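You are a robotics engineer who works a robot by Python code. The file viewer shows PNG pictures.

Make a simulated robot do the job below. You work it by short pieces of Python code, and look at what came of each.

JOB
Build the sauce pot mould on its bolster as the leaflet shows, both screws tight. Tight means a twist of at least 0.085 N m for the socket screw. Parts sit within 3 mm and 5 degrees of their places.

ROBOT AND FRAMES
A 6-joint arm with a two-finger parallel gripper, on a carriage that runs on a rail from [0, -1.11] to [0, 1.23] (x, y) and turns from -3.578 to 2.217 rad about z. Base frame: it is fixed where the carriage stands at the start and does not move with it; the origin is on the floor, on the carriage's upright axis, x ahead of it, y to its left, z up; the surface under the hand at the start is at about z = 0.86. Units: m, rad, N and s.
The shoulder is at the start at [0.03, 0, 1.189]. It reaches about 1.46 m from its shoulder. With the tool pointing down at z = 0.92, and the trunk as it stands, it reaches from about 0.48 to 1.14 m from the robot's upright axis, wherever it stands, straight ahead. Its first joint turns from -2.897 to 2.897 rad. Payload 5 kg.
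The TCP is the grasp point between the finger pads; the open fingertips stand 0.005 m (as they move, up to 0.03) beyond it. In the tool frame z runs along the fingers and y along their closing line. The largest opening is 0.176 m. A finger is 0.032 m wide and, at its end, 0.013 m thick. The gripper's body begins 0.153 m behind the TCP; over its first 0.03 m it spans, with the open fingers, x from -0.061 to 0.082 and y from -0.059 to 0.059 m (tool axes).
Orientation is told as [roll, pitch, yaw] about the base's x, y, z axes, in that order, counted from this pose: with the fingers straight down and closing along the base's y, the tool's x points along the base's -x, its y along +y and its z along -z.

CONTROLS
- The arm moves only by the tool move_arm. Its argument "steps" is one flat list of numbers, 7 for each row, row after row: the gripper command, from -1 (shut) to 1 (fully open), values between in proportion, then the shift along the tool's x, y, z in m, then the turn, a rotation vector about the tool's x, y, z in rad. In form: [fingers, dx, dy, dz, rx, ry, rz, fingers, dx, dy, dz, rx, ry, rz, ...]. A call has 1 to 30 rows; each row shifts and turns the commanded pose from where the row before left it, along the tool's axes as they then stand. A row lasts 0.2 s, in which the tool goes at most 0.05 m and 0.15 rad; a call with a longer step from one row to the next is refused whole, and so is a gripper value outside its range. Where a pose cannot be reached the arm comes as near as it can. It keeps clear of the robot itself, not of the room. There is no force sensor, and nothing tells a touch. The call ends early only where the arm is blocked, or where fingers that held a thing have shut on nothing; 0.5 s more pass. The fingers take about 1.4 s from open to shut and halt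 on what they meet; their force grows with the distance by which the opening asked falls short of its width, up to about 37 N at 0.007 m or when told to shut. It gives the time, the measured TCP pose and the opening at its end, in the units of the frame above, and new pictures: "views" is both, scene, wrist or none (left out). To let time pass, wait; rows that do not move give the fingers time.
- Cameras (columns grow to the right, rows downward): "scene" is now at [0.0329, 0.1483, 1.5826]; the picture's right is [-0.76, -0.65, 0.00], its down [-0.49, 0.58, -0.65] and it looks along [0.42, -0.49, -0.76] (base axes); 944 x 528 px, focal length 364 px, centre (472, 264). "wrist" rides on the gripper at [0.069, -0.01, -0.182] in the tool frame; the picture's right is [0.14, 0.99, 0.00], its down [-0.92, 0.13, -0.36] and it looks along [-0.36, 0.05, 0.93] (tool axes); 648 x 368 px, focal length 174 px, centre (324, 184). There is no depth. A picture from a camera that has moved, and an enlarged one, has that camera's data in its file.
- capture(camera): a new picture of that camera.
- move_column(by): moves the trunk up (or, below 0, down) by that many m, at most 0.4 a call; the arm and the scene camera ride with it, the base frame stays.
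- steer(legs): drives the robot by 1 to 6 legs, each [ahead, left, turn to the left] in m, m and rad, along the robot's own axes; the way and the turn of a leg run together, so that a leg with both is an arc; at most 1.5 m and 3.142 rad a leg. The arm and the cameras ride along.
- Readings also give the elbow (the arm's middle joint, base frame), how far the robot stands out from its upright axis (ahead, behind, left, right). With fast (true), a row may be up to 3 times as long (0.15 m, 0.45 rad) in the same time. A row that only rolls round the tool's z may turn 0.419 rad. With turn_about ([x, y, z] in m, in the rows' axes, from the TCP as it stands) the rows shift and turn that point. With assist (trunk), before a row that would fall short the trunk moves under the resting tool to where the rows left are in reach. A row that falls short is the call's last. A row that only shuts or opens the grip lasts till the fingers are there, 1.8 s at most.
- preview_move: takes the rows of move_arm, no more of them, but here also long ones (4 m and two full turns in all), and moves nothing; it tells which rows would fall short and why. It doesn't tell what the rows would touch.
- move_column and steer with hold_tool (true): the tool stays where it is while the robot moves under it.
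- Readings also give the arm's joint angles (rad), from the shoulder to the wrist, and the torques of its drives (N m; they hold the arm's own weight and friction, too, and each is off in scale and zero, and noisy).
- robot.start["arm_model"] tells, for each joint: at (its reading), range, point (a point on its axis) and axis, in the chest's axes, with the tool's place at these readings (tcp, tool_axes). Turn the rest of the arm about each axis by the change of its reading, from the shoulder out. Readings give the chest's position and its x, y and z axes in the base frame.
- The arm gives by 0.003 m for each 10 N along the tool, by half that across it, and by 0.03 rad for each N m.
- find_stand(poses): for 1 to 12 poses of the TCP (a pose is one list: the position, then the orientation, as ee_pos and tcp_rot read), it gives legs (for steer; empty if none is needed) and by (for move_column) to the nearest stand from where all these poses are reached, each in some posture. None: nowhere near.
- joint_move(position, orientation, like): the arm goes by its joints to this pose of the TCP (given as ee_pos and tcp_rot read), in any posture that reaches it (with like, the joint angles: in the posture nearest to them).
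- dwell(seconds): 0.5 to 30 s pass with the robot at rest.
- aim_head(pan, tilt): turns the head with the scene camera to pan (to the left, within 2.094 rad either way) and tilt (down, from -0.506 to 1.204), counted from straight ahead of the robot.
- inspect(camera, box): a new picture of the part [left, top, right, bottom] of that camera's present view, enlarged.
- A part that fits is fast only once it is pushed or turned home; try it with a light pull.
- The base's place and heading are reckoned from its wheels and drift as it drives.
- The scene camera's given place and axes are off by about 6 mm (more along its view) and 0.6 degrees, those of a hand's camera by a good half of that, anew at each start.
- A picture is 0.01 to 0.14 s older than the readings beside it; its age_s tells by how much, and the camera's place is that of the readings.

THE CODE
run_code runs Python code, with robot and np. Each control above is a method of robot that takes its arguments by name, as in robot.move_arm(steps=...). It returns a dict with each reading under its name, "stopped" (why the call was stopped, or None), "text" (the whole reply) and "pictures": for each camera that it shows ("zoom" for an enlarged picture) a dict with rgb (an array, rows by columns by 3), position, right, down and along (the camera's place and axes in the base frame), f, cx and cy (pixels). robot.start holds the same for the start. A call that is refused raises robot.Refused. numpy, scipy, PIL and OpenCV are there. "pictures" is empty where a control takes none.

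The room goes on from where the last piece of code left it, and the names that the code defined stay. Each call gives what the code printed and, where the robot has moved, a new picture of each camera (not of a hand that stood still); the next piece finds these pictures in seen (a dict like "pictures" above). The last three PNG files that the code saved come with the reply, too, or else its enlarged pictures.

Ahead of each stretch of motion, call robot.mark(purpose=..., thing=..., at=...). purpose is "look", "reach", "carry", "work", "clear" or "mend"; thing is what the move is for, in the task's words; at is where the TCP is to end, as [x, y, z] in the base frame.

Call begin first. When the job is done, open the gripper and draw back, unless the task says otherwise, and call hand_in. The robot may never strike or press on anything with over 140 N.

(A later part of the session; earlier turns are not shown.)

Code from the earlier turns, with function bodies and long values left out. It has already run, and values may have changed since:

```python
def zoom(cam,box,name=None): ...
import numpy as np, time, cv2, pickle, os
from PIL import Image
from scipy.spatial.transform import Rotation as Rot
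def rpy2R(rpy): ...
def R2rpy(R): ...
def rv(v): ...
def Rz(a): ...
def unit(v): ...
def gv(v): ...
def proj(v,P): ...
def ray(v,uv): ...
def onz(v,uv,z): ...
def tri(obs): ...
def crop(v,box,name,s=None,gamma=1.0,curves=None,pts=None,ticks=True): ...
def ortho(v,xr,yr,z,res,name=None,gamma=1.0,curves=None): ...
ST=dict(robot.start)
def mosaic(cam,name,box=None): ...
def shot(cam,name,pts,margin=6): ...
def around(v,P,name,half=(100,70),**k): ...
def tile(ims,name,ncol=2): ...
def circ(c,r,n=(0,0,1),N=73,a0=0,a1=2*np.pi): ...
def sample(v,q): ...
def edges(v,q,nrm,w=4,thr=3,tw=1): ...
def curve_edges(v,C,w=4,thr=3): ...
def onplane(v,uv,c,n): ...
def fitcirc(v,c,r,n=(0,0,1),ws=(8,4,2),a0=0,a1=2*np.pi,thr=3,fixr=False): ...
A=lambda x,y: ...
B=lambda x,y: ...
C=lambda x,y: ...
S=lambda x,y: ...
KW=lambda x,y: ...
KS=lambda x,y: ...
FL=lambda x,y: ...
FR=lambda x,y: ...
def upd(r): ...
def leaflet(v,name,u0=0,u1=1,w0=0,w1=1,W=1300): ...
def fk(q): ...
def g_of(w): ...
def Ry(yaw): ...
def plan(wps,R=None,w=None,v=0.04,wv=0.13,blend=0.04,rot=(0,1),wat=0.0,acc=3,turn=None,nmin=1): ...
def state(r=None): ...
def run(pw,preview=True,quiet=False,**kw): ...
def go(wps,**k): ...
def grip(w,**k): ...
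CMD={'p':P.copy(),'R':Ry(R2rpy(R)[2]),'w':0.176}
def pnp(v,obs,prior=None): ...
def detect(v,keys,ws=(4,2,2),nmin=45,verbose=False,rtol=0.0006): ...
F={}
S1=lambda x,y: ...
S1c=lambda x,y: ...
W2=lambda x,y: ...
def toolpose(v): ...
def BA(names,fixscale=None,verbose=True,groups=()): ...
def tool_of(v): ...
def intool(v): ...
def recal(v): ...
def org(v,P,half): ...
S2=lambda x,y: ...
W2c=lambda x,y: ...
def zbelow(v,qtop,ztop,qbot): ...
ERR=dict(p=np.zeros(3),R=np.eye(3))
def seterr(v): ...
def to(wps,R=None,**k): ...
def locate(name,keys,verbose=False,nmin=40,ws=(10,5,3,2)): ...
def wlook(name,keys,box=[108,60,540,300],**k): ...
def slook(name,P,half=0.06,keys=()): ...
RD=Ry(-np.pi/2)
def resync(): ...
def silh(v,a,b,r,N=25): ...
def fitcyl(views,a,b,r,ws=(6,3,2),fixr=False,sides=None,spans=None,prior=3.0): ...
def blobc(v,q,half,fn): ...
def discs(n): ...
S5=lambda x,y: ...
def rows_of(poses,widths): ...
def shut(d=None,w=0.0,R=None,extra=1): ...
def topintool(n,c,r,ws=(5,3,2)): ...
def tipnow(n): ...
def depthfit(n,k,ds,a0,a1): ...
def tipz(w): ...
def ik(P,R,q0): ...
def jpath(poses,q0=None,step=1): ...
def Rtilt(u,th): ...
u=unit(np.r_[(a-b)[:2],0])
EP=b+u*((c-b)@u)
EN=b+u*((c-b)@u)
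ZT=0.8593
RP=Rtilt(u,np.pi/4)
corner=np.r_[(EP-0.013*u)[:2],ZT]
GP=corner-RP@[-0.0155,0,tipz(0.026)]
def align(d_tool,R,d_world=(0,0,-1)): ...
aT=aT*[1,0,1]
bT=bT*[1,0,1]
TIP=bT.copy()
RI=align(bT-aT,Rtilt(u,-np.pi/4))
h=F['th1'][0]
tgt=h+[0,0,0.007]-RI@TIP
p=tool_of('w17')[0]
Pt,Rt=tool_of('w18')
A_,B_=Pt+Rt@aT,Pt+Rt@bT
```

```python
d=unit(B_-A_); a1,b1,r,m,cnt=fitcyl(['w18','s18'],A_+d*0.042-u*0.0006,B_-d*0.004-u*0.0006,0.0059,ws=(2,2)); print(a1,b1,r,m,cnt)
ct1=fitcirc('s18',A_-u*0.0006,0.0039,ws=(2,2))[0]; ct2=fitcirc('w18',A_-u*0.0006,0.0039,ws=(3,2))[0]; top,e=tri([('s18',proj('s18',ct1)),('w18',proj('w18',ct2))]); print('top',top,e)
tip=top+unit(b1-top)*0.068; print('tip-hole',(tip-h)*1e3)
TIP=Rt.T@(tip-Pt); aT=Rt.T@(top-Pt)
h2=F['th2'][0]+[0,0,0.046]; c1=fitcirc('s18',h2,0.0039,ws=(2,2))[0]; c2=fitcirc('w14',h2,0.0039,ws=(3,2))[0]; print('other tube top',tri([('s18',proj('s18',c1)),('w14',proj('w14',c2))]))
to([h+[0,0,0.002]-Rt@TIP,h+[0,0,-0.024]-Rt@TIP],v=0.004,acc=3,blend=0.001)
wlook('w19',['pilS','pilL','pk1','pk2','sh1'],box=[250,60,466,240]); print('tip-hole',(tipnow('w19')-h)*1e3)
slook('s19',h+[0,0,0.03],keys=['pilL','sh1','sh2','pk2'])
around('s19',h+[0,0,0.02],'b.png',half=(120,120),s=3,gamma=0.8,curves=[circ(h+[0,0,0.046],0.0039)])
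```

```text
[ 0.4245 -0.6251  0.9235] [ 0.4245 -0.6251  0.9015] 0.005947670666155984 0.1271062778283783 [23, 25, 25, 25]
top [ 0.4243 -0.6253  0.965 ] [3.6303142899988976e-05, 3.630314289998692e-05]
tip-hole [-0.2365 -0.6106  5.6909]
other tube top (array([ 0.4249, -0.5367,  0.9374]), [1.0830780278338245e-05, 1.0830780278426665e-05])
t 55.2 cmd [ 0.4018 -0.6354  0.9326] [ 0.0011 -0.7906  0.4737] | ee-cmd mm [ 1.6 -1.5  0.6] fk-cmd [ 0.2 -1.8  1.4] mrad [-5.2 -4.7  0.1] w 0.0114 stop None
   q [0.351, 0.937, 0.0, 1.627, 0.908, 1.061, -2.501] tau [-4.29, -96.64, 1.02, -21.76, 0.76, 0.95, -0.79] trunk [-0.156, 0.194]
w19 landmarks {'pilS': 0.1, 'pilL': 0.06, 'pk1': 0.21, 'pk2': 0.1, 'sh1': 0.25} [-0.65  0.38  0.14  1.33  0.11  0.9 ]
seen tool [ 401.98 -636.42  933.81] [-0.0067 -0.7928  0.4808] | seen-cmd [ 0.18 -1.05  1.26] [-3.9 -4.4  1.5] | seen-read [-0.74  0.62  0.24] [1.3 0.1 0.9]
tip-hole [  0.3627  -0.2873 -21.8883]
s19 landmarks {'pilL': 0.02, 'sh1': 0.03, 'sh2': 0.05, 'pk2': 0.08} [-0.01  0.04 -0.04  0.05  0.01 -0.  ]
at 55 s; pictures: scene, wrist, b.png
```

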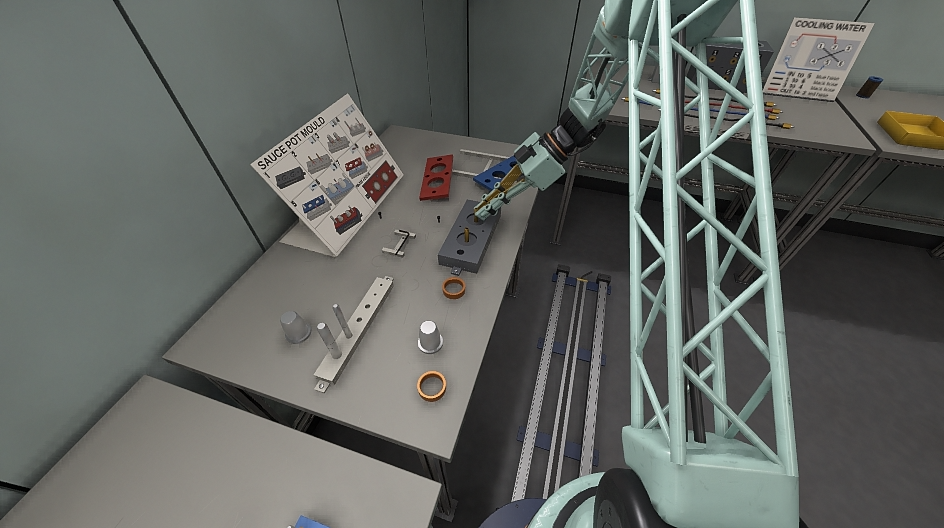

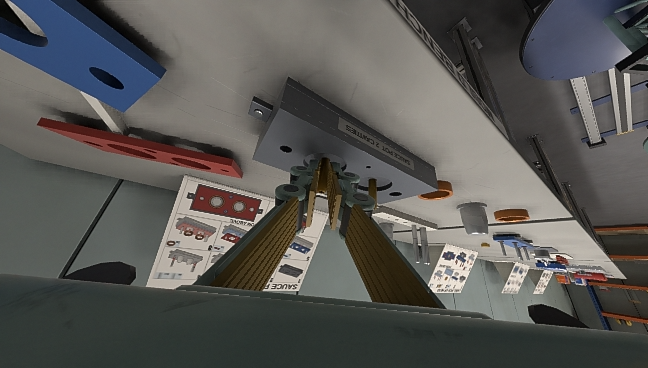

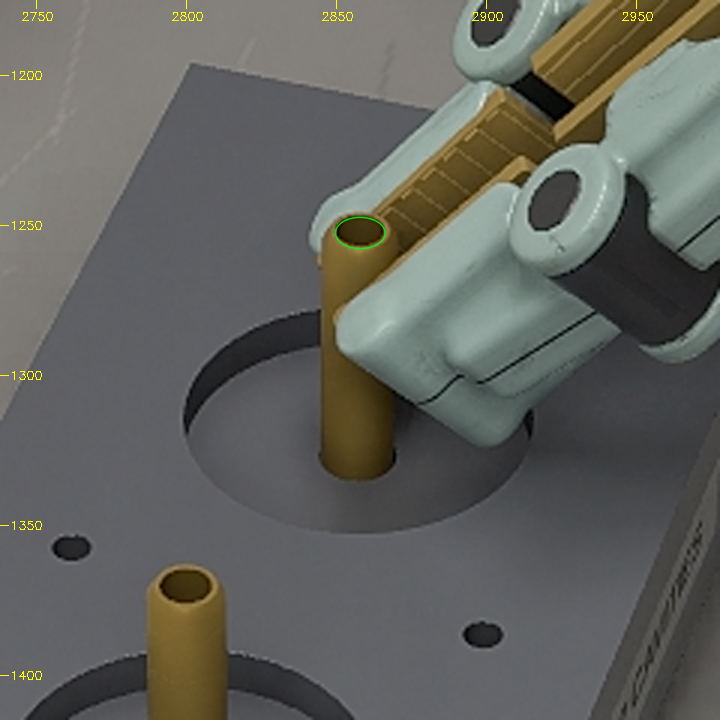

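```python
def sideview(v,c,z0,z1,hw,name=None,res=0.0001,gamma=0.8,prof=None):
    v=gv(v); d=unit(np.r_[(c-v['p'])[:2],0]); s=np.array([d[1],-d[0],0])
    ss=np.arange(-hw,hw,res)+res/2; zz=np.arange(z1,z0,-res)-res/2
    P=np.r_[c[:2],0]+ss[None,:,None]*s+zz[:,None,None]*np.array([0,0,1]); q=proj(v,P).astype(np.float32)-0.5
    im=cv2.remap(v['img'],q[...,0],q[...,1],cv2.INTER_CUBIC); im=np.ascontiguousarray((255*(im/255.)**gamma).astype(np.uint8))
    for z in np.arange(0,z1-ZT,0.01):
        y=int((z1-ZT-z)/res); cv2.line(im,(0,y),(12,y),(255,255,0),1); cv2.putText(im,'%d'%round(z*1e3),(14,y+4),0,0.4,(255,255,0),1)
    for x in np.arange(-0.1,0.1,0.01):
        X=int((x+hw)/res); cv2.line(im,(X,0),(X,10),(255,255,0),1); cv2.putText(im,'%d'%round(x*1e3),(X-8,22),0,0.4,(255,255,0),1)
    for (r,z) in (prof or []):
        Cw=onplane(v,proj(v,circ(np.r_[c[:2],ZT+z],r)),c,d); qq=np.stack([((Cw-c)@s+hw)/res,(z1-Cw[:,2])/res],-1)
        for x in qq: cv2.circle(im,(int(x[0]),int(x[1])),1,(0,255,0),-1)
    if name: Image.fromarray(im).save(name)
    return im
c=F['core1'][0]
print(fitcirc('w2',np.r_[c[:2],ZT+0.008],0.028,a0=-1.8,a1=1.8,ws=(4,2))[:4],fitcirc('w2',np.r_[c[:2],ZT+0.008],0.023,a0=-1.3,a1=1.3,ws=(4,2))[:4])
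prof=[(0.028,0),(0.028,0.008),(0.023,0.008),(0.023,0.036),(0.018,0.065),(0.016,0.067)]
tile([sideview('w18',c,0.845,0.94,0.035,res=0.00015,prof=prof),sideview('w14',c,0.845,0.94,0.035,res=0.00015,prof=prof),sideview('w18',c,0.845,0.94,0.035,res=0.00015,gamma=0.6)],'a.png',3)
tile([sideview('w18',F['ring1'][0],0.845,0.89,0.035,res=0.00012),sideview('w14',F['ring1'][0],0.83,0.905,0.035,res=0.00012)],'b.png',2)
```

```text
(array([ 0.4088, -0.2233,  0.8673]), np.float64(0.027981396939265768), 0.09317953946984915, 72) (array([ 0.4087, -0.2233,  0.8673]), np.float64(0.023018424372431102), 0.1133052922811507, 72)
at 55 s; pictures: a.png, b.png
```

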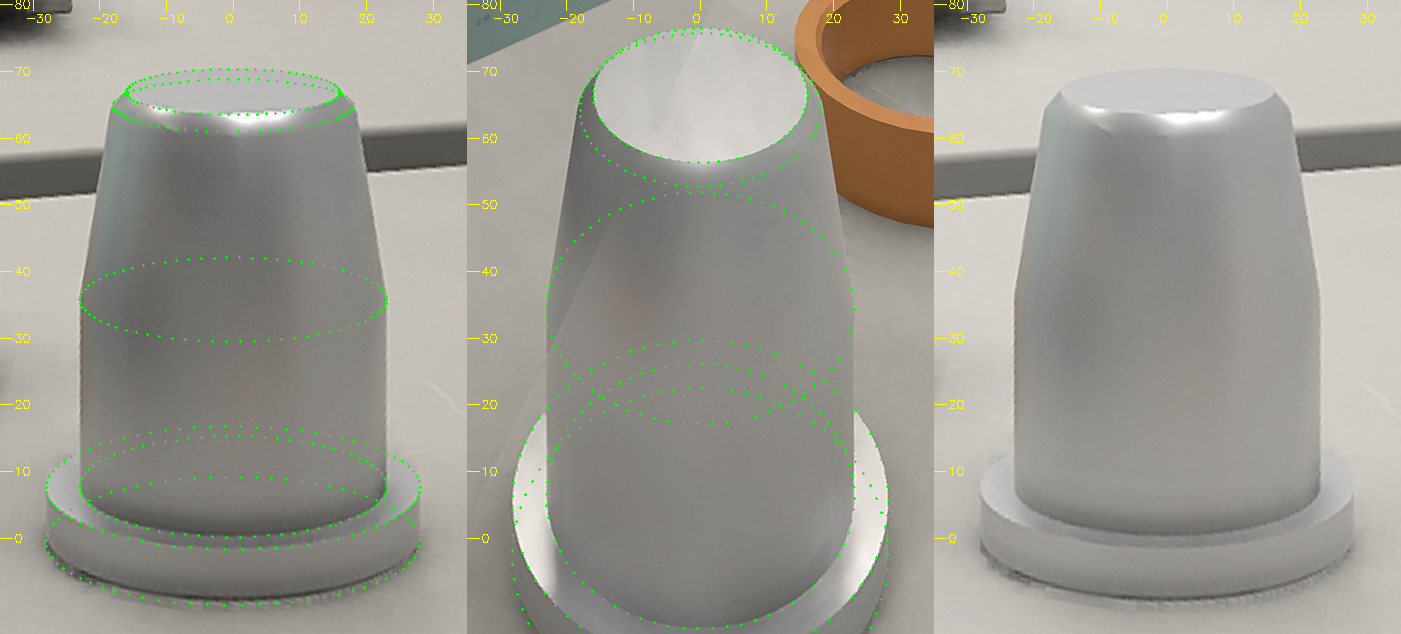

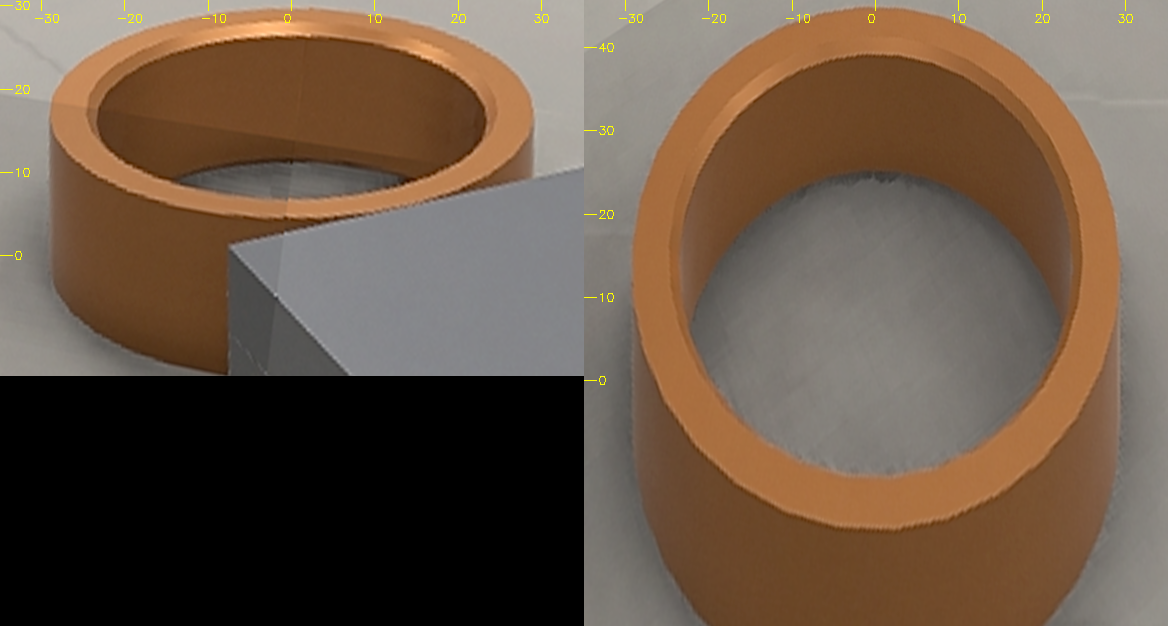

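```python
def release(w,dz=0.0,extra=1):
    p=CMD['p']+[0,0,dz]
    ws=[w]*(1+extra)
    return run(([(p,CMD['R'])]*len(ws),ws),preview=False)
def zeroerr():
    ERR['p']=np.array([0.0004,-0.0006,0.0002]); ERR['R']=rv([0,0,-0.002])
p=tool_of('w19')[0]
robot.mark(purpose='clear',thing='recovered brass tube',at=[0.395,-0.64,1.0])
release(0.028,dz=0.002)
c=F['core1'][0]; gp=np.r_[c[:2],ZT+0.016+0.0305]
robot.mark(purpose='reach',thing='first core',at=gp.tolist())
zeroerr()
pw=plan(np.array([[p[0]-0.012,p[1]-0.006,1.04],[gp[0],gp[1],1.04],gp])-ERR['p'],R=ERR['R'].T@RD,w=0.068,wat=0.15,v=0.035,wv=0.14,rot=(0.1,0.82),blend=[0.06,0.06],acc=4)
Q=jpath(pw[0],step=3); print(len(pw[0]))
run(pw)
wlook('w20',['rh1','rh2','core1','ring1','ring2','pS','pL','pilL','core2'],box=[216,0,648,300])
Pt,Rt=tool_of('w20'); print('core in tool',Rt.T@(np.r_[c[:2],ZT+0.025]-Pt)*1e3)
crop('w20',[1600,800,2300,1400],'a.png',s=1.2,gamma=0.8)
```

```text
t 55.8 cmd [ 0.4018 -0.6354  0.9346] [ 0.0011 -0.7906  0.4737] | ee-cmd mm [1.2 0.9 1.5] fk-cmd [ 2.  -0.7 -0.1] mrad [-2.4 -5.6  0.7] w 0.0276 stop None
   q [0.349, 0.937, 0.0, 1.627, 0.909, 1.063, -2.499] tau [-3.82, -99.69, 1.08, -20.49, 1.02, 1.61, -0.86] trunk [-0.156, 0.194]
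[ 0.401 -0.636  0.94 ] [ 0.35  0.93  0.    1.63  0.9   1.07 -2.49]
[ 0.394 -0.636  1.005] [ 0.36  0.85  0.    1.64  0.87  1.1  -2.4 ]
[ 0.393 -0.559  1.04 ] [ 0.31  0.65  0.    1.94  0.99  0.85 -2.15]
[ 0.397 -0.483  1.04 ] [ 0.21  0.53  0.    2.16  1.11  0.58 -1.85]
[ 0.4   -0.413  1.04 ] [ 0.06  0.43  0.    2.29  1.05  0.36 -1.31]
[ 0.403 -0.34   1.04 ] [-0.12  0.37  0.    2.35  0.47  0.26 -0.22]
[ 0.407 -0.251  1.034] [-0.3   0.36  0.    2.37  0.02  0.37  0.75]
[ 0.408 -0.223  0.946] [-0.35  0.52  0.    2.43 -0.    0.2   0.91]
[ 0.408 -0.223  0.906] [-0.35  0.6   0.    2.44 -0.    0.11  0.91]
25
t 61.4 cmd [ 0.4085 -0.2227  0.9056] [ 0.      0.     -1.5688] | ee-cmd mm [ 0.1  0.1 -1.2] fk-cmd [ 0.9 -0.4 -1.8] mrad [ 0.1 -2.2  2.1] w 0.0673 stop None
   q [-0.351, 0.599, 0.0, 2.438, 0.014, 0.103, 0.892] tau [-4.77, -67.47, 0.6, -10.69, -0.62, 0.15, -0.89] trunk [-0.156, 0.194]
w20 landmarks {'rh2': 0.08, 'core1': 0.06, 'ring1': 0.05, 'ring2': 0.08, 'pS': 0.05} [ 0.44 -0.25  0.03  0.18  0.31 -0.64]
seen tool [ 409.31 -223.04  904.1 ] [ 0.0021 -0.     -1.5668] | seen-cmd [ 0.86 -0.38 -1.5 ] [-0.  -2.1  2. ] | seen-read [ 0.35 -0.22  0.01] [ 0.2  0.3 -0.6]
core in tool [-0.2143 -0.4998 19.7992]
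at 61 s; pictures: scene, wrist, a.png
```

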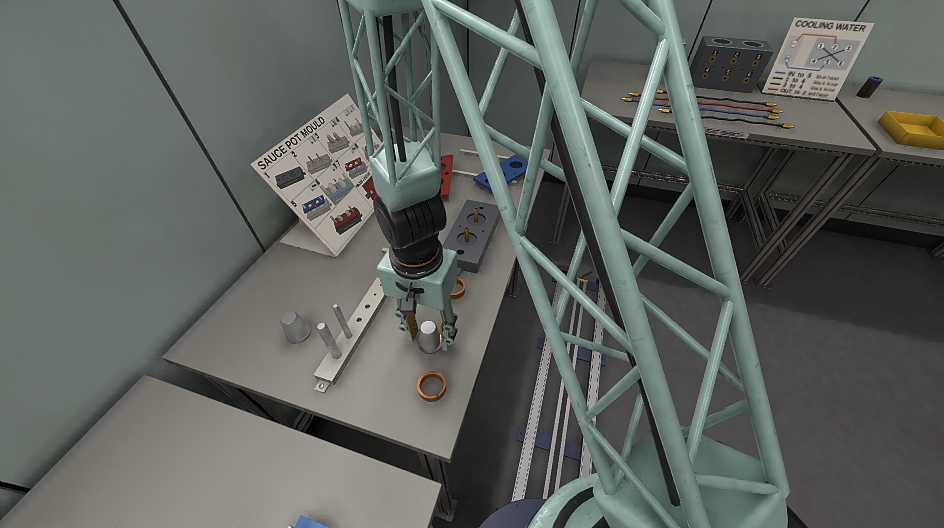

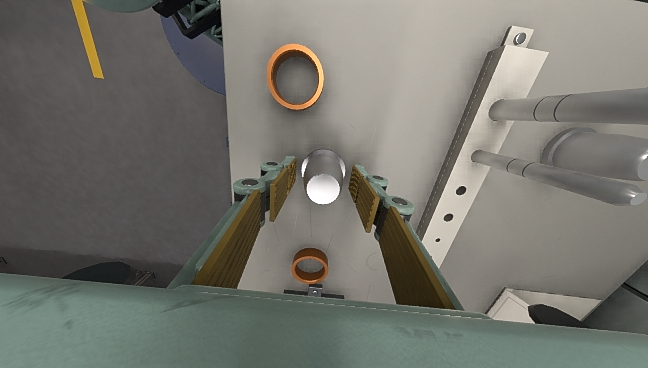

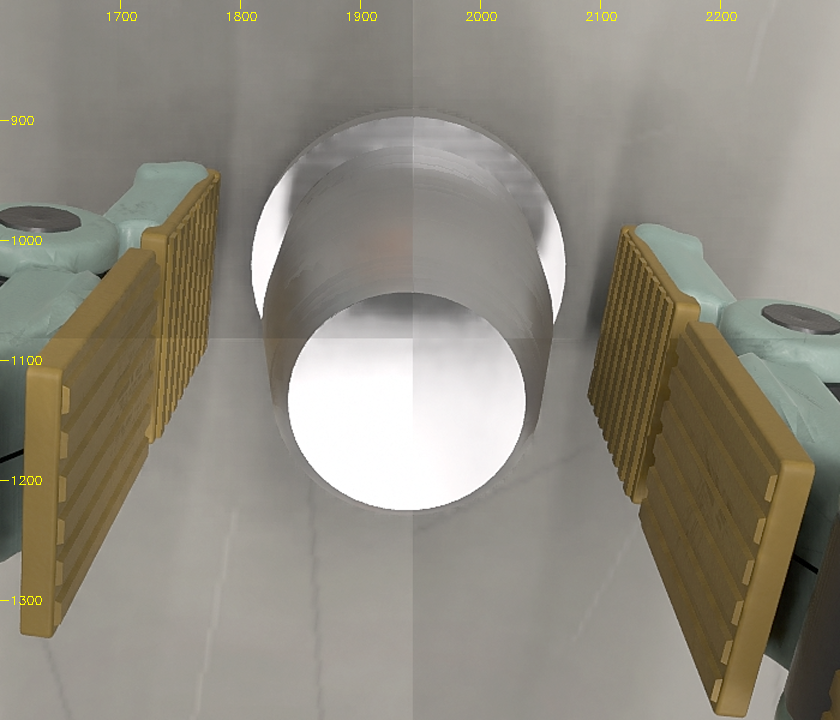

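```python
def plan(wps,R=None,w=None,v=0.04,wv=0.13,blend=0.04,rot=(0,1),wat=0.0,acc=3,turn=None,nmin=1,slow0=None,slow1=None):
    """smooth path through the waypoints; slow0/slow1=(length,speed) for a slow start or end"""
    P=[CMD['p']]+[np.array(x,float) for x in np.atleast_2d(wps)]; pts=[P[0]]
    for i in range(1,len(P)-1):
        a,b,c=P[i-1],P[i],P[i+1]; bl=blend[i-1] if np.ndim(blend) else blend
        la,lc=np.linalg.norm(a-b),np.linalg.norm(c-b)
        s=b+unit(a-b)*min(bl,la*(0.5 if i>1 else 1)); e=b+unit(c-b)*min(bl,lc*(0.5 if i<len(P)-2 else 1))
        pts+=[(1-t)**2*s+2*t*(1-t)*b+t*t*e for t in np.linspace(0,1,20)]
    pts=np.array(pts+[P[-1]]); s=np.r_[0,np.cumsum(np.linalg.norm(np.diff(pts,axis=0),axis=1)+1e-12)]
    u=np.linspace(0,1,1500); D=np.stack([np.interp(u*s[-1],s,pts[:,k]) for k in range(3)],-1)
    dr=np.array(turn,float) if turn is not None else (np.zeros(3) if R is None else Rot.from_matrix(R@CMD['R'].T).as_rotvec())
    fr=np.clip((u-rot[0])/(rot[1]-rot[0]),0,1); fr=0.6*fr+0.4*fr*fr*(3-2*fr) if rot!=(0,1) else fr
    vv=np.full(len(u)-1,float(v)); aa=v/acc
    if slow0: vv=np.minimum(vv,np.sqrt(slow0[1]**2+2*aa*np.maximum(0,u[1:]*s[-1]-slow0[0])))
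    if slow1: vv=np.minimum(vv,np.sqrt(slow1[1]**2+2*aa*np.maximum(0,(1-u[1:])*s[-1]-slow1[0])))
    c=np.r_[0,np.cumsum(np.maximum(np.linalg.norm(np.diff(D,axis=0),axis=1)/vv,np.diff(fr)*np.linalg.norm(dr)/wv)+1e-12)]
    n=nmin
    while True:
        k=np.arange(n); sp=np.minimum(1,np.minimum((k+0.6)/(1.5 if slow0 else acc),(n-k-0.4)/(1.5 if slow1 else acc)))
        if sp.sum()>=c[-1]: break
        n+=1
    uu=np.interp(np.cumsum(sp)/sp.sum()*c[-1],c,u)
    poses=[(np.array([np.interp(x,u,D[:,k]) for k in range(3)]),rv(dr*np.interp(x,u,fr))@CMD['R']) for x in uu]
    widths=[CMD['w'] if (w is None or x<wat) else w for x in uu]
    return poses,widths
def corefit(n,T,Fl):
    vt=intool(n); c1,r1,m1,k1,_=fitcirc(vt,T,0.016,ws=(5,3,2)); c2,r2,m2,k2,_=fitcirc(vt,Fl,0.028,a0=-1.0,a1=1.0,ws=(4,3,2),fixr=True)
    print('core top',c1*1e3,round(2e3*r1,2),k1,'flange',c2*1e3,k2); return c1,c2
def pickcore(key,n0,n1,LM):
    c=F.pop(key)[0]
    shut(extra=2)
    wlook(n1,LM,box=[108,0,648,300])
    Pt,Rt=tool_of(n1); return corefit(n1,Rt.T@(c-Pt),Rt.T@(np.r_[c[:2],ZT+0.008]-Pt))
T,Fl=pickcore('core1','w20','w21',['rh1','rh2','ring1','ring2','pS'])
assert 0.042<ST['width']<0.048
TIP=T+(Fl-T)*67/59; RG=align(Fl-T,RD); h=F['th1'][0]
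tgt=h+[0,0,0.046+0.005]-RG@TIP; p=tool_of('w21')[0]
robot.mark(purpose='carry',thing='first core',at=(h-RG@TIP).tolist())
to([[p[0],p[1],1.025],[tgt[0],tgt[1],1.025],tgt],R=RG,blend=[0.08,0.03],v=0.028,acc=5,slow0=(0.006,0.005))
wlook('w22',['pilS','pilL','pk2','sh1','sh2','ring1'],box=[216,0,432,300])
T,Fl=corefit('w22',T,Fl); TIP=T+(Fl-T)*67/59; print('tip-hole',(tipnow('w22')-h)*1e3)
slook('s22',h+[0,0,0.05],keys=['pilL','sh1','sh2','pk2'])
crop('w22',[1600,500,2300,1400],'a.png',s=1,gamma=0.8)
around('s22',h+[0,0,0.05],'b.png',half=(140,140),s=3,gamma=0.8)
```

```text
t 62.5 cmd [ 0.4085 -0.2227  0.9056] [ 0.      0.     -1.5688] | ee-cmd mm [ 0.1  0.3 -1.2] fk-cmd [ 1.5 -0.7 -1.8] mrad [-0.9 -3.9  3.2] w 0.0447 stop None
   q [-0.351, 0.599, 0.0, 2.438, 0.017, 0.101, 0.888] tau [-4.01, -65.86, 0.61, -10.43, -0.41, -0.03, -1.05] trunk [-0.156, 0.194]
w21 landmarks {'rh1': 0.01, 'rh2': 0.06, 'ring1': 0.1, 'ring2': 0.1, 'pS': 0.05} [ 0.25  0.06 -0.04  0.51  0.91 -1.2 ]
seen tool [ 409.26 -222.76  904.01] [ 0.0034 -0.0004 -1.5672] | seen-cmd [ 0.8  -0.1  -1.59] [-0.4 -3.4  1.6] | seen-read [ 0.    0.14 -0.08] [ 0.5  0.9 -1.2]
core top [ -0.4148  -0.0419 -22.3636] 31.98 73 flange [-0.4476 -0.1864 36.7073] 64
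t 67.9 cmd [ 0.424  -0.6239  0.9886] [-0.0009  0.001  -1.5724] | ee-cmd mm [ 0.7 -0.8  1.1] fk-cmd [0.5 0.6 0.8] mrad [-0.5 -3.   5.4] w 0.0447 stop None
   q [0.035, 0.731, 0.0, 1.679, 0.003, 0.731, 0.518] tau [-3.78, -100.16, 0.91, -27.96, -0.48, 0.09, -1.03] trunk [-0.156, 0.194]
w22 landmarks {'pilL': 0.09, 'pk2': 0.36, 'sh1': 0.08, 'sh2': 0.17} [ 0.34  0.53 -0.14  0.13 -0.17 -0.21]
seen tool [ 424.94 -623.45  989.42] [ 0.0025  0.0001 -1.5672] | seen-cmd [0.96 0.48 0.84] [-0.8 -3.4  5.2] | seen-read [ 0.35  0.55 -0.14] [ 0.1 -0.2 -0.2]
core top [ -0.5029  -0.0889 -22.3636] 31.92 67 flange [-0.4893 -0.1979 36.7073] 70
tip-hole [ 0.1526  0.5212 53.4317]
s22 landmarks {'pilL': 0.04, 'sh1': 0.04, 'sh2': 0.06, 'pk2': 0.07} [-0.03 -0.01  0.01 -0.02  0.02 -0.02]
at 68 s; pictures: scene, wrist, a.png, b.png
```

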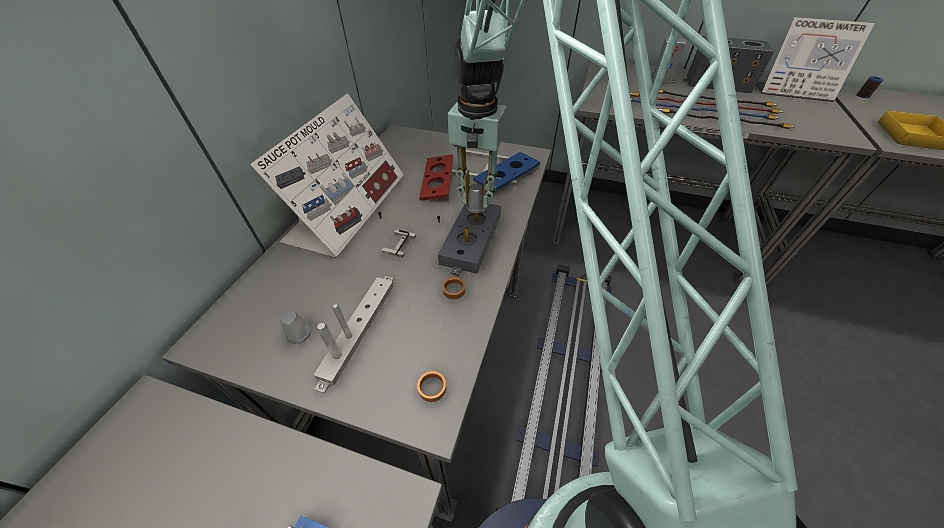

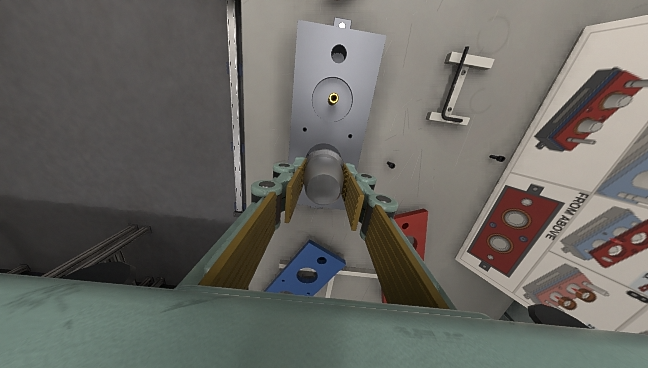

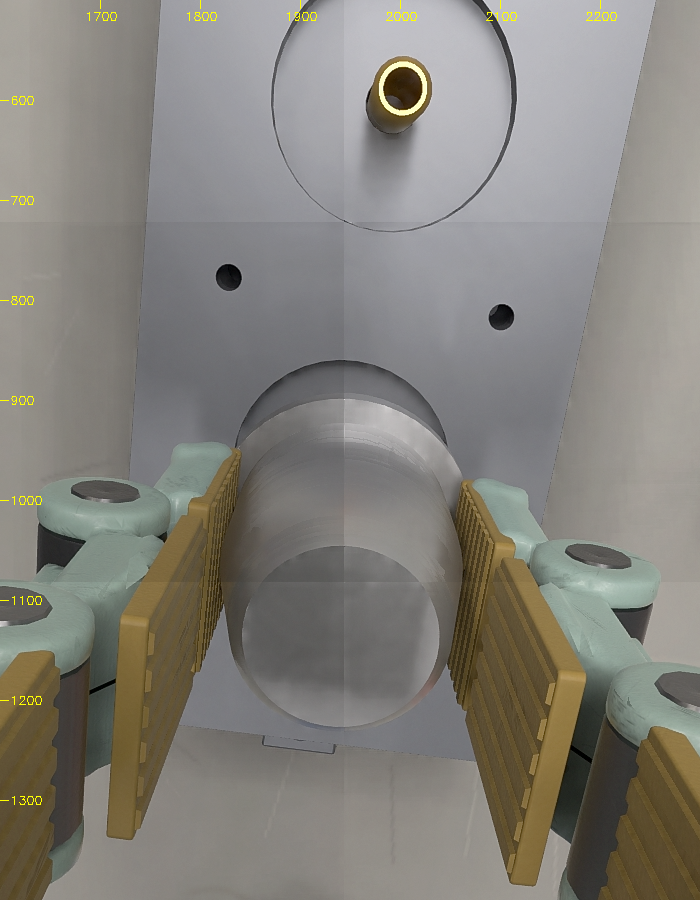

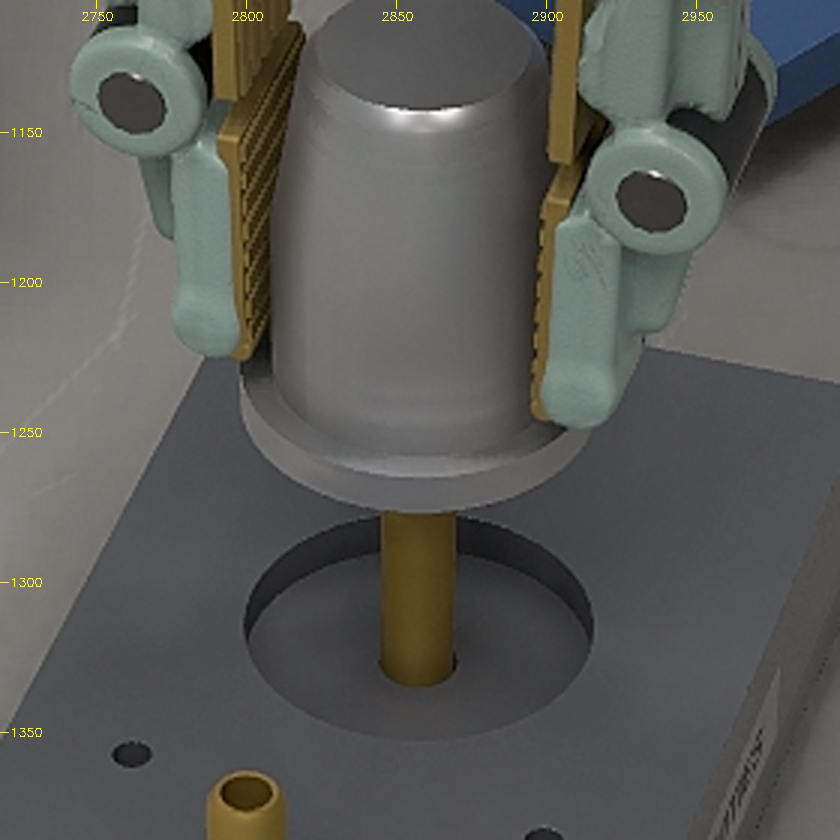

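```python
def lag():
    P,R,J=fk(ST['joint angles']); return (0.5*(P+np.array(ST['ee_pos']))-CMD['p']-ERR['p'])*1e3
Rt=tool_of('w22')[1]
to(h+[0,0,0.037]-Rt@TIP,v=0.006,acc=1.5); print(lag())
assert lag()[2]<2.5
to(h+[0,0,0.0105]-Rt@TIP,v=0.009,acc=1.5)
wlook('w23',['pilL','pk2','sh1','sh2'],box=[280,0,388,240]); e=(tipnow('w23')-h)*1e3; print('tip-hole',e)
if np.linalg.norm(e[:2])<1.2:
    Rt=tool_of('w23')[1]
    to([h+[0,0,0.009]-Rt@TIP,h+[0,0,-0.004]-Rt@TIP],v=0.004,acc=2,blend=0.001)
    wlook('w24',['pilL','pk2','sh1','sh2'],box=[280,0,388,240]); e=(tipnow('w24')-h)*1e3; print('tip-hole',e); corefit('w24',T,Fl)
slook('s24',h+[0,0,0.03],keys=['pilL','sh1','sh2','pk2'])
around('s24',h+[0,0,0.03],'b.png',half=(140,140),s=3,gamma=0.8)
```

```text
t 68.9 cmd [ 0.4238 -0.6244  0.9721] [-0.0009  0.001  -1.5724] | ee-cmd mm [ 1.5 -0.6  1.5] fk-cmd [ 0.  -1.1  1.6] mrad [-1.4 -3.5  4.4] w 0.0447 stop None
   q [0.037, 0.749, 0.0, 1.682, 0.003, 0.709, 0.517] tau [-4.34, -98.47, 1.09, -26.85, -0.59, -0.07, -0.93] trunk [-0.156, 0.194]
[-0.2089 -1.2937  0.6686]
t 70.3 cmd [ 0.4238 -0.6244  0.9456] [-0.0009  0.001  -1.5724] | ee-cmd mm [ 1.8 -0.3  0.5] fk-cmd [ 2.  -1.3  0.4] mrad [-2.3 -3.9  6.3] w 0.0447 stop None
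   q [0.035, 0.78, 0.0, 1.689, 0.003, 0.67, 0.517] tau [-3.88, -103.0, 0.87, -26.24, -0.39, 0.08, -1.07] trunk [-0.156, 0.194]
w23 landmarks {'pilL': 0.04, 'pk2': 0.33, 'sh1': 0.13, 'sh2': 0.27} [ 0.01  0.53 -0.18  0.23  0.07 -0.75]
seen tool [ 425.68 -624.68  945.87] [ 0.0029 -0.001  -1.5671] | seen-cmd [ 1.85 -0.23  0.23] [-2.  -3.8  5.3] | seen-read [-0.05  0.56 -0.2 ] [ 0.2  0.1 -0.7]
tip-hole [ 0.9066 -0.7634  9.8902]
t 71.6 cmd [ 0.4229 -0.6237  0.9318] [-0.0009  0.001  -1.5724] | ee-cmd mm [ 1.8 -0.2  5.8] fk-cmd [ 1.8 -0.5  4. ] mrad [-3.5 -3.8  6. ] w 0.0447 stop None
   q [0.035, 0.789, 0.0, 1.698, 0.002, 0.651, 0.518] tau [-4.45, -90.39, 0.58, -21.59, -0.5, 0.52, -0.87] trunk [-0.156, 0.194]
w24 landmarks {'pilL': 0.09, 'pk2': 0.41, 'sh1': 0.11, 'sh2': 0.22} [ 0.09  0.18 -0.53 -0.17  0.06 -0.64]
seen tool [ 424.73 -623.89  936.17] [ 0.0035 -0.0026 -1.5672] | seen-cmd [ 1.8  -0.2   4.41] [-3.5 -4.4  5.2] | seen-read [ 0.04  0.15 -0.52] [-0.2  0.1 -0.6]
tip-hole [-0.0205 -0.0408  0.1837]
core top [ -0.5702  -0.0493 -22.3636] 31.91 72 flange [-0.4679 -0.2114 36.7073] 73
s24 landmarks {'pilL': 0.05, 'sh1': 0.08, 'sh2': 0.06, 'pk2': 0.1} [ 0.01  0.01  0.02 -0.02 -0.01  0.  ]
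at 72 s; pictures: scene, wrist, b.png
```

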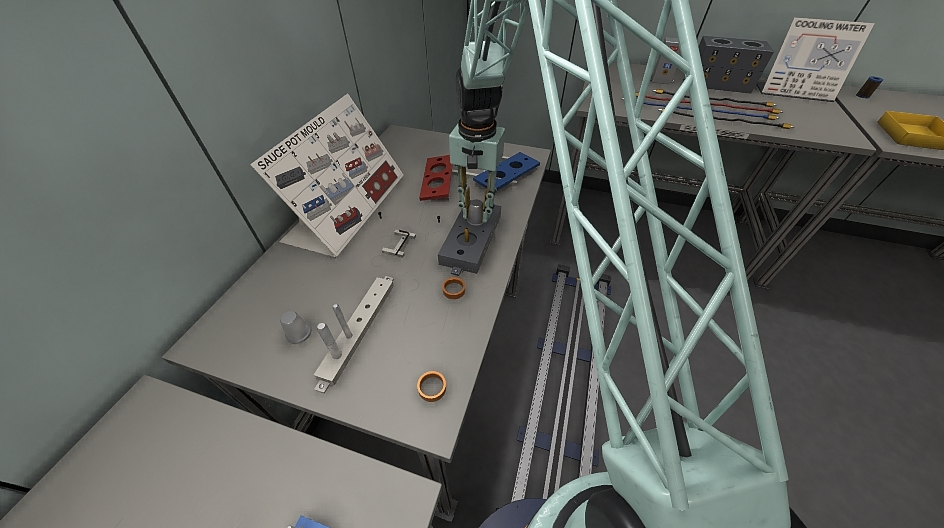

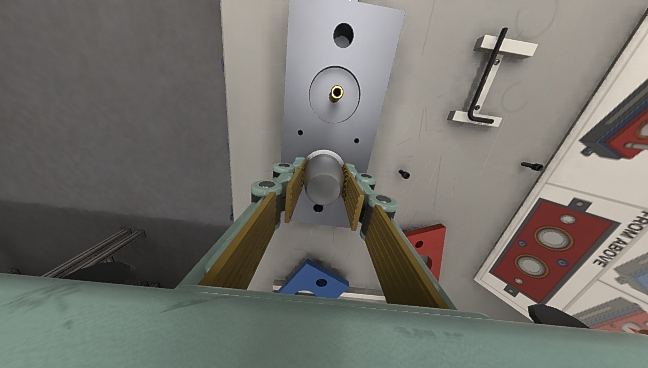

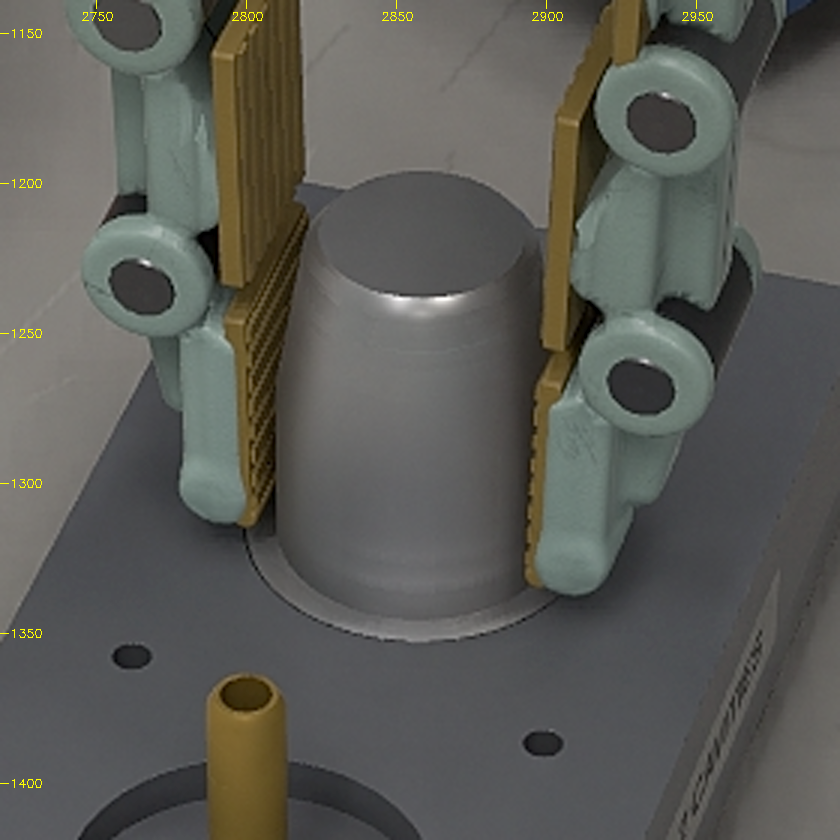

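```python
p=tool_of('w24')[0]
robot.mark(purpose='clear',thing='first core',at=[p[0],p[1],1.02])
release(0.068,dz=0.003)
F['cA']=[F['th1'][0]+[0,0,0.0671],0.016]
c=F['core2'][0]; gp=np.r_[c[:2],ZT+0.015+0.0305]
robot.mark(purpose='reach',thing='second core',at=gp.tolist())
zeroerr(); ERR['R']=rv([0,-0.002,0.003])
to([[p[0],p[1],1.05],[gp[0],gp[1],1.05],gp],R=RD,v=0.04,blend=[0.06,0.07],acc=5)
wlook('w25',['rh1','rh2','core2','ring1','ring2','pS','pL','pilL'],box=[0,0,432,300])
Pt,Rt=tool_of('w25'); print('core in tool',Rt.T@(np.r_[c[:2],ZT+0.025]-Pt)*1e3)
crop('w25',[1600,800,2300,1400],'a.png',s=1,gamma=0.8)
```

```text
t 72.4 cmd [ 0.4229 -0.6237  0.9348] [-0.0009  0.001  -1.5724] | ee-cmd mm [2.9 0.4 0. ] fk-cmd [ 1.8 -0.6 -0.6] mrad [-3.5 -3.8  6. ] w 0.0678 stop None
   q [0.035, 0.791, 0.0, 1.698, 0.002, 0.649, 0.518] tau [-3.91, -93.87, 0.31, -23.53, -0.58, 0.18, -1.02] trunk [-0.156, 0.194]
t 77.6 cmd [ 0.709  -0.1543  0.9046] [-0.002  -0.     -1.5738] | ee-cmd mm [0.2 0.7 1.2] fk-cmd [-0.2  0.4  0.7] mrad [-1.8 -3.1  7.7] w 0.0678 stop None
   q [-0.684, 0.747, 0.0, 1.915, -0.003, 0.478, 1.241] tau [-4.73, -86.25, 1.04, -18.89, -0.45, -0.02, -0.93] trunk [-0.156, 0.194]
w25 landmarks {'core2': 0.05, 'ring2': 0.01, 'pS': 0.01, 'pL': 0.02} [ 0.23 -0.65 -0.21 -0.38  0.03 -0.93]
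seen tool [ 709.15 -154.47  905.36] [ 0.0017 -0.0023 -1.5673] | seen-cmd [ 0.14 -0.15  0.76] [-2.2 -3.7  6.5] | seen-read [ 0.16 -0.72 -0.18] [-0.4  0.  -0.9]
core in tool [-0.4007  0.2224 21.0593]
at 78 s; pictures: scene, wrist, a.png
```

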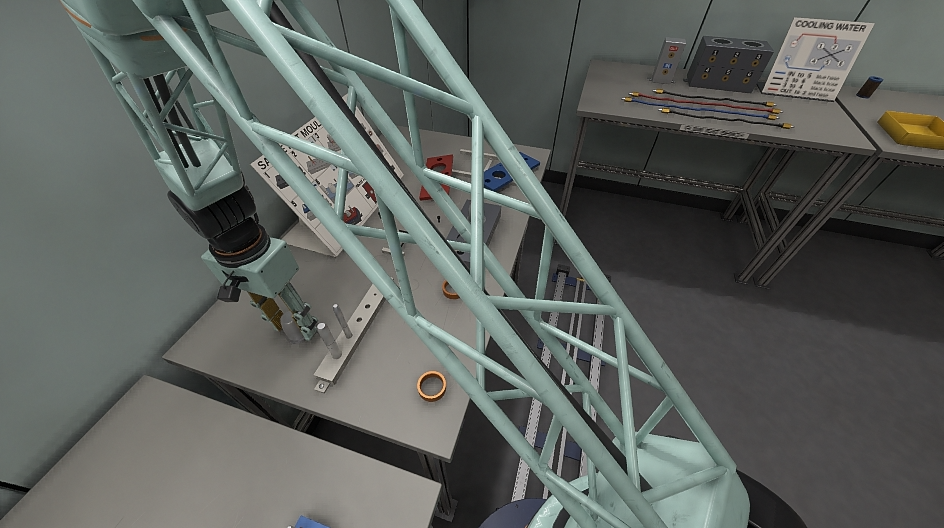

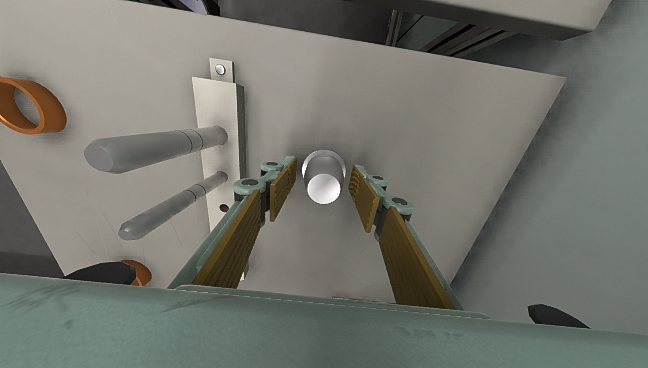

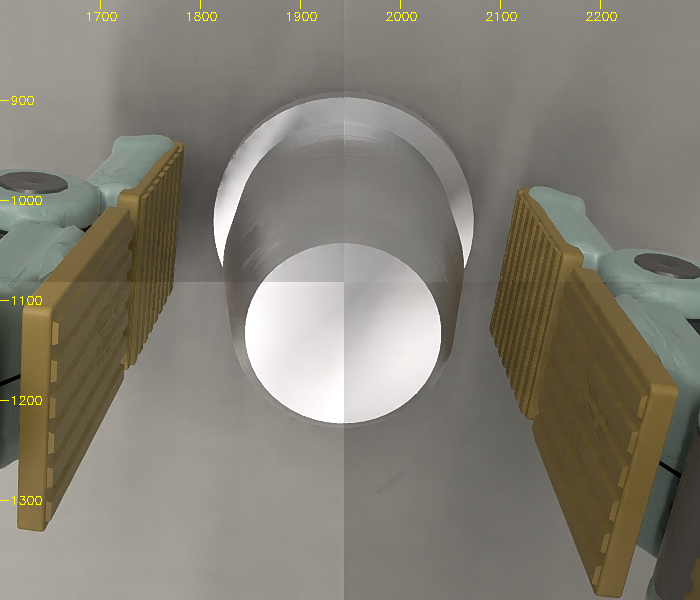

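```python
T,Fl=pickcore('core2','w25','w26',['rh1','rh2','ring1','ring2','pS','pL'])
assert 0.042<ST['width']<0.048
TIP=T+(Fl-T)*67/59; RG=align(Fl-T,RD); h=F['th2'][0]
tgt=h+[0,0,0.046+0.005]-RG@TIP; p=tool_of('w26')[0]
robot.mark(purpose='carry',thing='second core',at=(h-RG@TIP).tolist())
to([[p[0],p[1]-0.01,1.03],[tgt[0],tgt[1],1.025],tgt],R=RG,blend=[0.08,0.03],v=0.03,acc=5,slow0=(0.006,0.005))
wlook('w27',['pilL','cA','sh1','sh2','ring1','rh1','rh2'],box=[216,0,540,300])
T,Fl=corefit('w27',T,Fl); TIP=T+(Fl-T)*67/59; print('tip-hole',(tipnow('w27')-h)*1e3)
slook('s27',h+[0,0,0.05],keys=['pilL','sh1','sh2','pk2'])
around('s27',h+[0,0,0.05],'b.png',half=(140,140),s=2.5,gamma=0.8)
```

```text
t 78.8 cmd [ 0.709  -0.1543  0.9046] [-0.002  -0.     -1.5738] | ee-cmd mm [0.2 0.8 1. ] fk-cmd [0.4 0.2 0.7] mrad [-2.5 -5.   7.7] w 0.0456 stop None
   q [-0.684, 0.747, 0.0, 1.915, -0.003, 0.476, 1.241] tau [-3.52, -86.99, 0.35, -18.49, -0.48, -0.04, -1.03] trunk [-0.156, 0.194]
w26 landmarks {'pS': 0.0} [ 0.13 -0.21  0.03 -0.05 -0.02  0.08]
seen tool [ 709.44 -154.02  905.48] [ 0.0036 -0.0024 -1.5663] | seen-cmd [0.43 0.3  0.88] [-2.4 -5.6  7.5] | seen-read [ 0.14 -0.21  0.04] [-0.  -0.   0.1]
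core top [ -0.8112  -0.0522 -20.8719] 32.03 73 flange [-0.6419 -0.2051 38.1796] 66
t 84.4 cmd [ 0.4244 -0.536   0.9876] [-0.003  -0.0005 -1.5783] | ee-cmd mm [ 2.9 -0.3 -0.4] fk-cmd [ 2.6 -0.3 -0.4] mrad [-4.8 -5.2  4.2] w 0.0456 stop None
   q [-0.028, 0.654, 0.0, 1.868, -0.002, 0.614, 0.592] tau [-3.99, -91.13, 0.8, -25.11, -0.51, 0.02, -0.97] trunk [-0.156, 0.194]
w27 landmarks {'pilL': 0.13, 'cA': 0.08, 'ring1': 0.05, 'rh1': 0.09} [-0.35 -0.08  0.18  0.01  0.38 -0.58]
seen tool [ 426.7  -536.41  987.35] [ 0.0018 -0.0052 -1.5743] | seen-cmd [ 2.31 -0.38 -0.2 ] [-4.7 -4.8  4. ] | seen-read [-0.46 -0.09  0.17] [ 0.   0.4 -0.6]
core top [ -0.8254  -0.0658 -20.8719] 32.01 71 flange [-0.6452 -0.2216 38.1796] 67
tip-hole [ 1.8177 -0.7874 49.923 ]
s27 landmarks {'pilL': 0.05, 'sh1': 0.05, 'pk2': 0.08} [ 0.01  0.02 -0.02  0.03  0.    0.02]
at 84 s; pictures: scene, wrist, b.png
```

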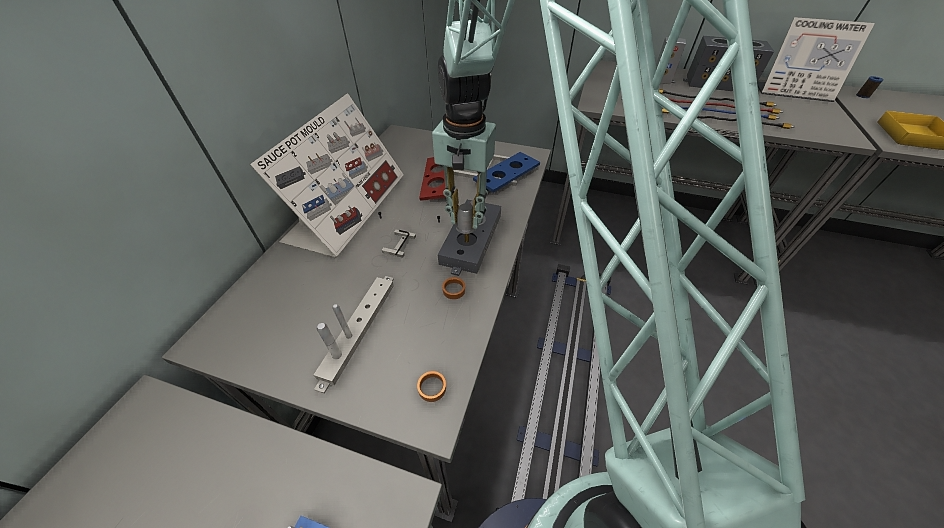

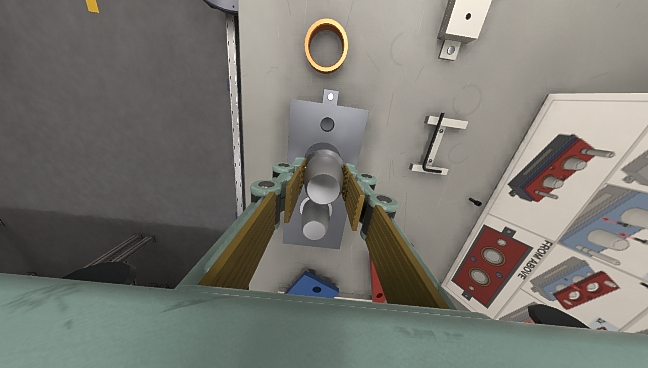

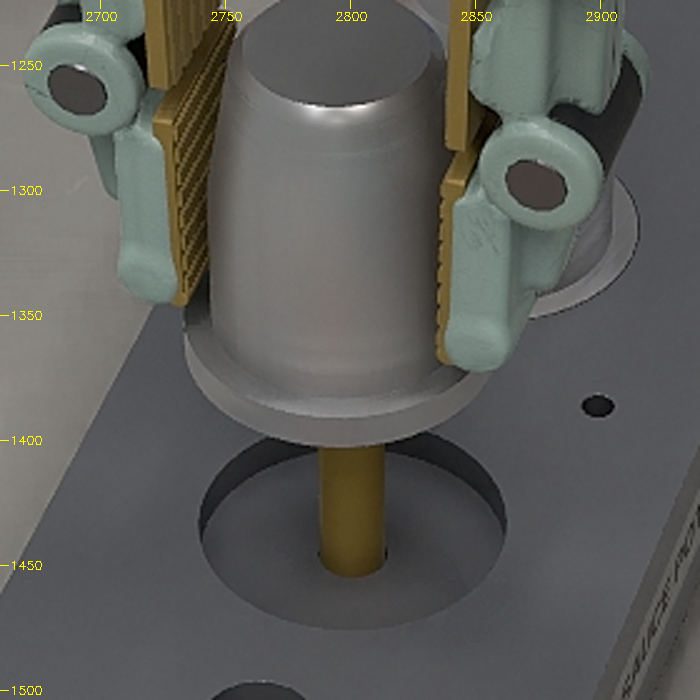

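```python
Rt=tool_of('w27')[1]
to([h+[0,0,0.048]-Rt@TIP,h+[0,0,0.037]-Rt@TIP],v=0.004,acc=1.5,blend=0.001); print(lag())
assert lag()[2]<2.5
to(h+[0,0,0.011]-Rt@TIP,v=0.009,acc=1.5)
wlook('w28',['pilL','cA','ring1'],box=[280,0,388,300]); e=(tipnow('w28')-h)*1e3; print('tip-hole',e)
if np.linalg.norm(e[:2])<1.5:
    Rt=tool_of('w28')[1]
    to([h+[0,0,0.009]-Rt@TIP,h+[0,0,-0.004]-Rt@TIP],v=0.004,acc=2,blend=0.001)
    wlook('w29',['pilL','cA','ring1'],box=[280,0,388,300]); e=(tipnow('w29')-h)*1e3; print('tip-hole',e); corefit('w29',T,Fl)
slook('s29',h+[0,0,0.03],keys=['pilL','sh1','sh2','ring1'])
around('s29',h+[0,0,0.03],'b.png',half=(140,140),s=2.5,gamma=0.8)
```

```text
t 85.8 cmd [ 0.4226 -0.5352  0.9746] [-0.003  -0.0005 -1.5783] | ee-cmd mm [ 1.8 -0.4 -1.1] fk-cmd [ 2.7 -1.2 -1.8] mrad [-4.8 -5.3  4.3] w 0.0456 stop None
   q [-0.026, 0.67, 0.0, 1.876, -0.002, 0.59, 0.59] tau [-3.83, -92.27, 0.66, -24.91, -0.67, 0.04, -0.97] trunk [-0.156, 0.194]
[-0.0378 -0.3852 -1.2446]
t 87.0 cmd [ 0.4226 -0.5352  0.9486] [-0.003  -0.0005 -1.5783] | ee-cmd mm [ 2.3  0.  -0.1] fk-cmd [ 1.2 -1.5 -0.6] mrad [-3.9 -4.8  2.3] w 0.0456 stop None
   q [-0.024, 0.7, 0.0, 1.885, -0.002, 0.552, 0.59] tau [-4.35, -93.48, 1.41, -23.88, -0.48, 0.01, -1.01] trunk [-0.156, 0.194]
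w28 landmarks {'pilL': 0.1, 'cA': 0.06, 'ring1': 0.05} [ 0.52 -0.01 -0.09 -0.41 -0.03  0.47]
seen tool [ 424.9  -536.07  948.2 ] [ 0.0018 -0.005  -1.5747] | seen-cmd [ 2.32 -0.82 -0.43] [-4.5 -4.9  3.7] | seen-read [ 0.56 -0.08 -0.06] [-0.4 -0.   0.5]
tip-hole [ 0.017  -0.4361 10.7751]
t 88.2 cmd [ 0.4226 -0.5348  0.9339] [-0.003  -0.0005 -1.5783] | ee-cmd mm [ 2.5 -0.7  2.9] fk-cmd [ 1.3 -0.2  1.8] mrad [-4.8 -3.5  3.9] w 0.0456 stop None
   q [-0.026, 0.714, 0.0, 1.892, -0.005, 0.531, 0.593] tau [-1.43, -83.56, 0.92, -18.45, -1.06, 0.66, -0.98] trunk [-0.156, 0.194]
w29 landmarks {'pilL': 0.16, 'cA': 0.08, 'ring1': 0.09} [ 0.42 -0.02  0.87 -1.35 -0.44 -0.67]
seen tool [ 424.91 -535.54  937.22] [ 0.0011 -0.0071 -1.575 ] | seen-cmd [ 2.35 -0.73  3.36] [-6.6 -4.1  3.4] | seen-read [ 0.45 -0.26  0.97] [-1.4 -0.4 -0.7]
tip-hole [-0.0092  0.0006 -0.209 ]
core top [ -1.0655  -0.078  -20.8719] 31.98 72 flange [-0.6259 -0.2124 38.1796] 73
s29 landmarks {'pilL': 0.03} [-0.07 -0.05  0.02 -0.05  0.04 -0.06]
at 88 s; pictures: scene, wrist, b.png
```

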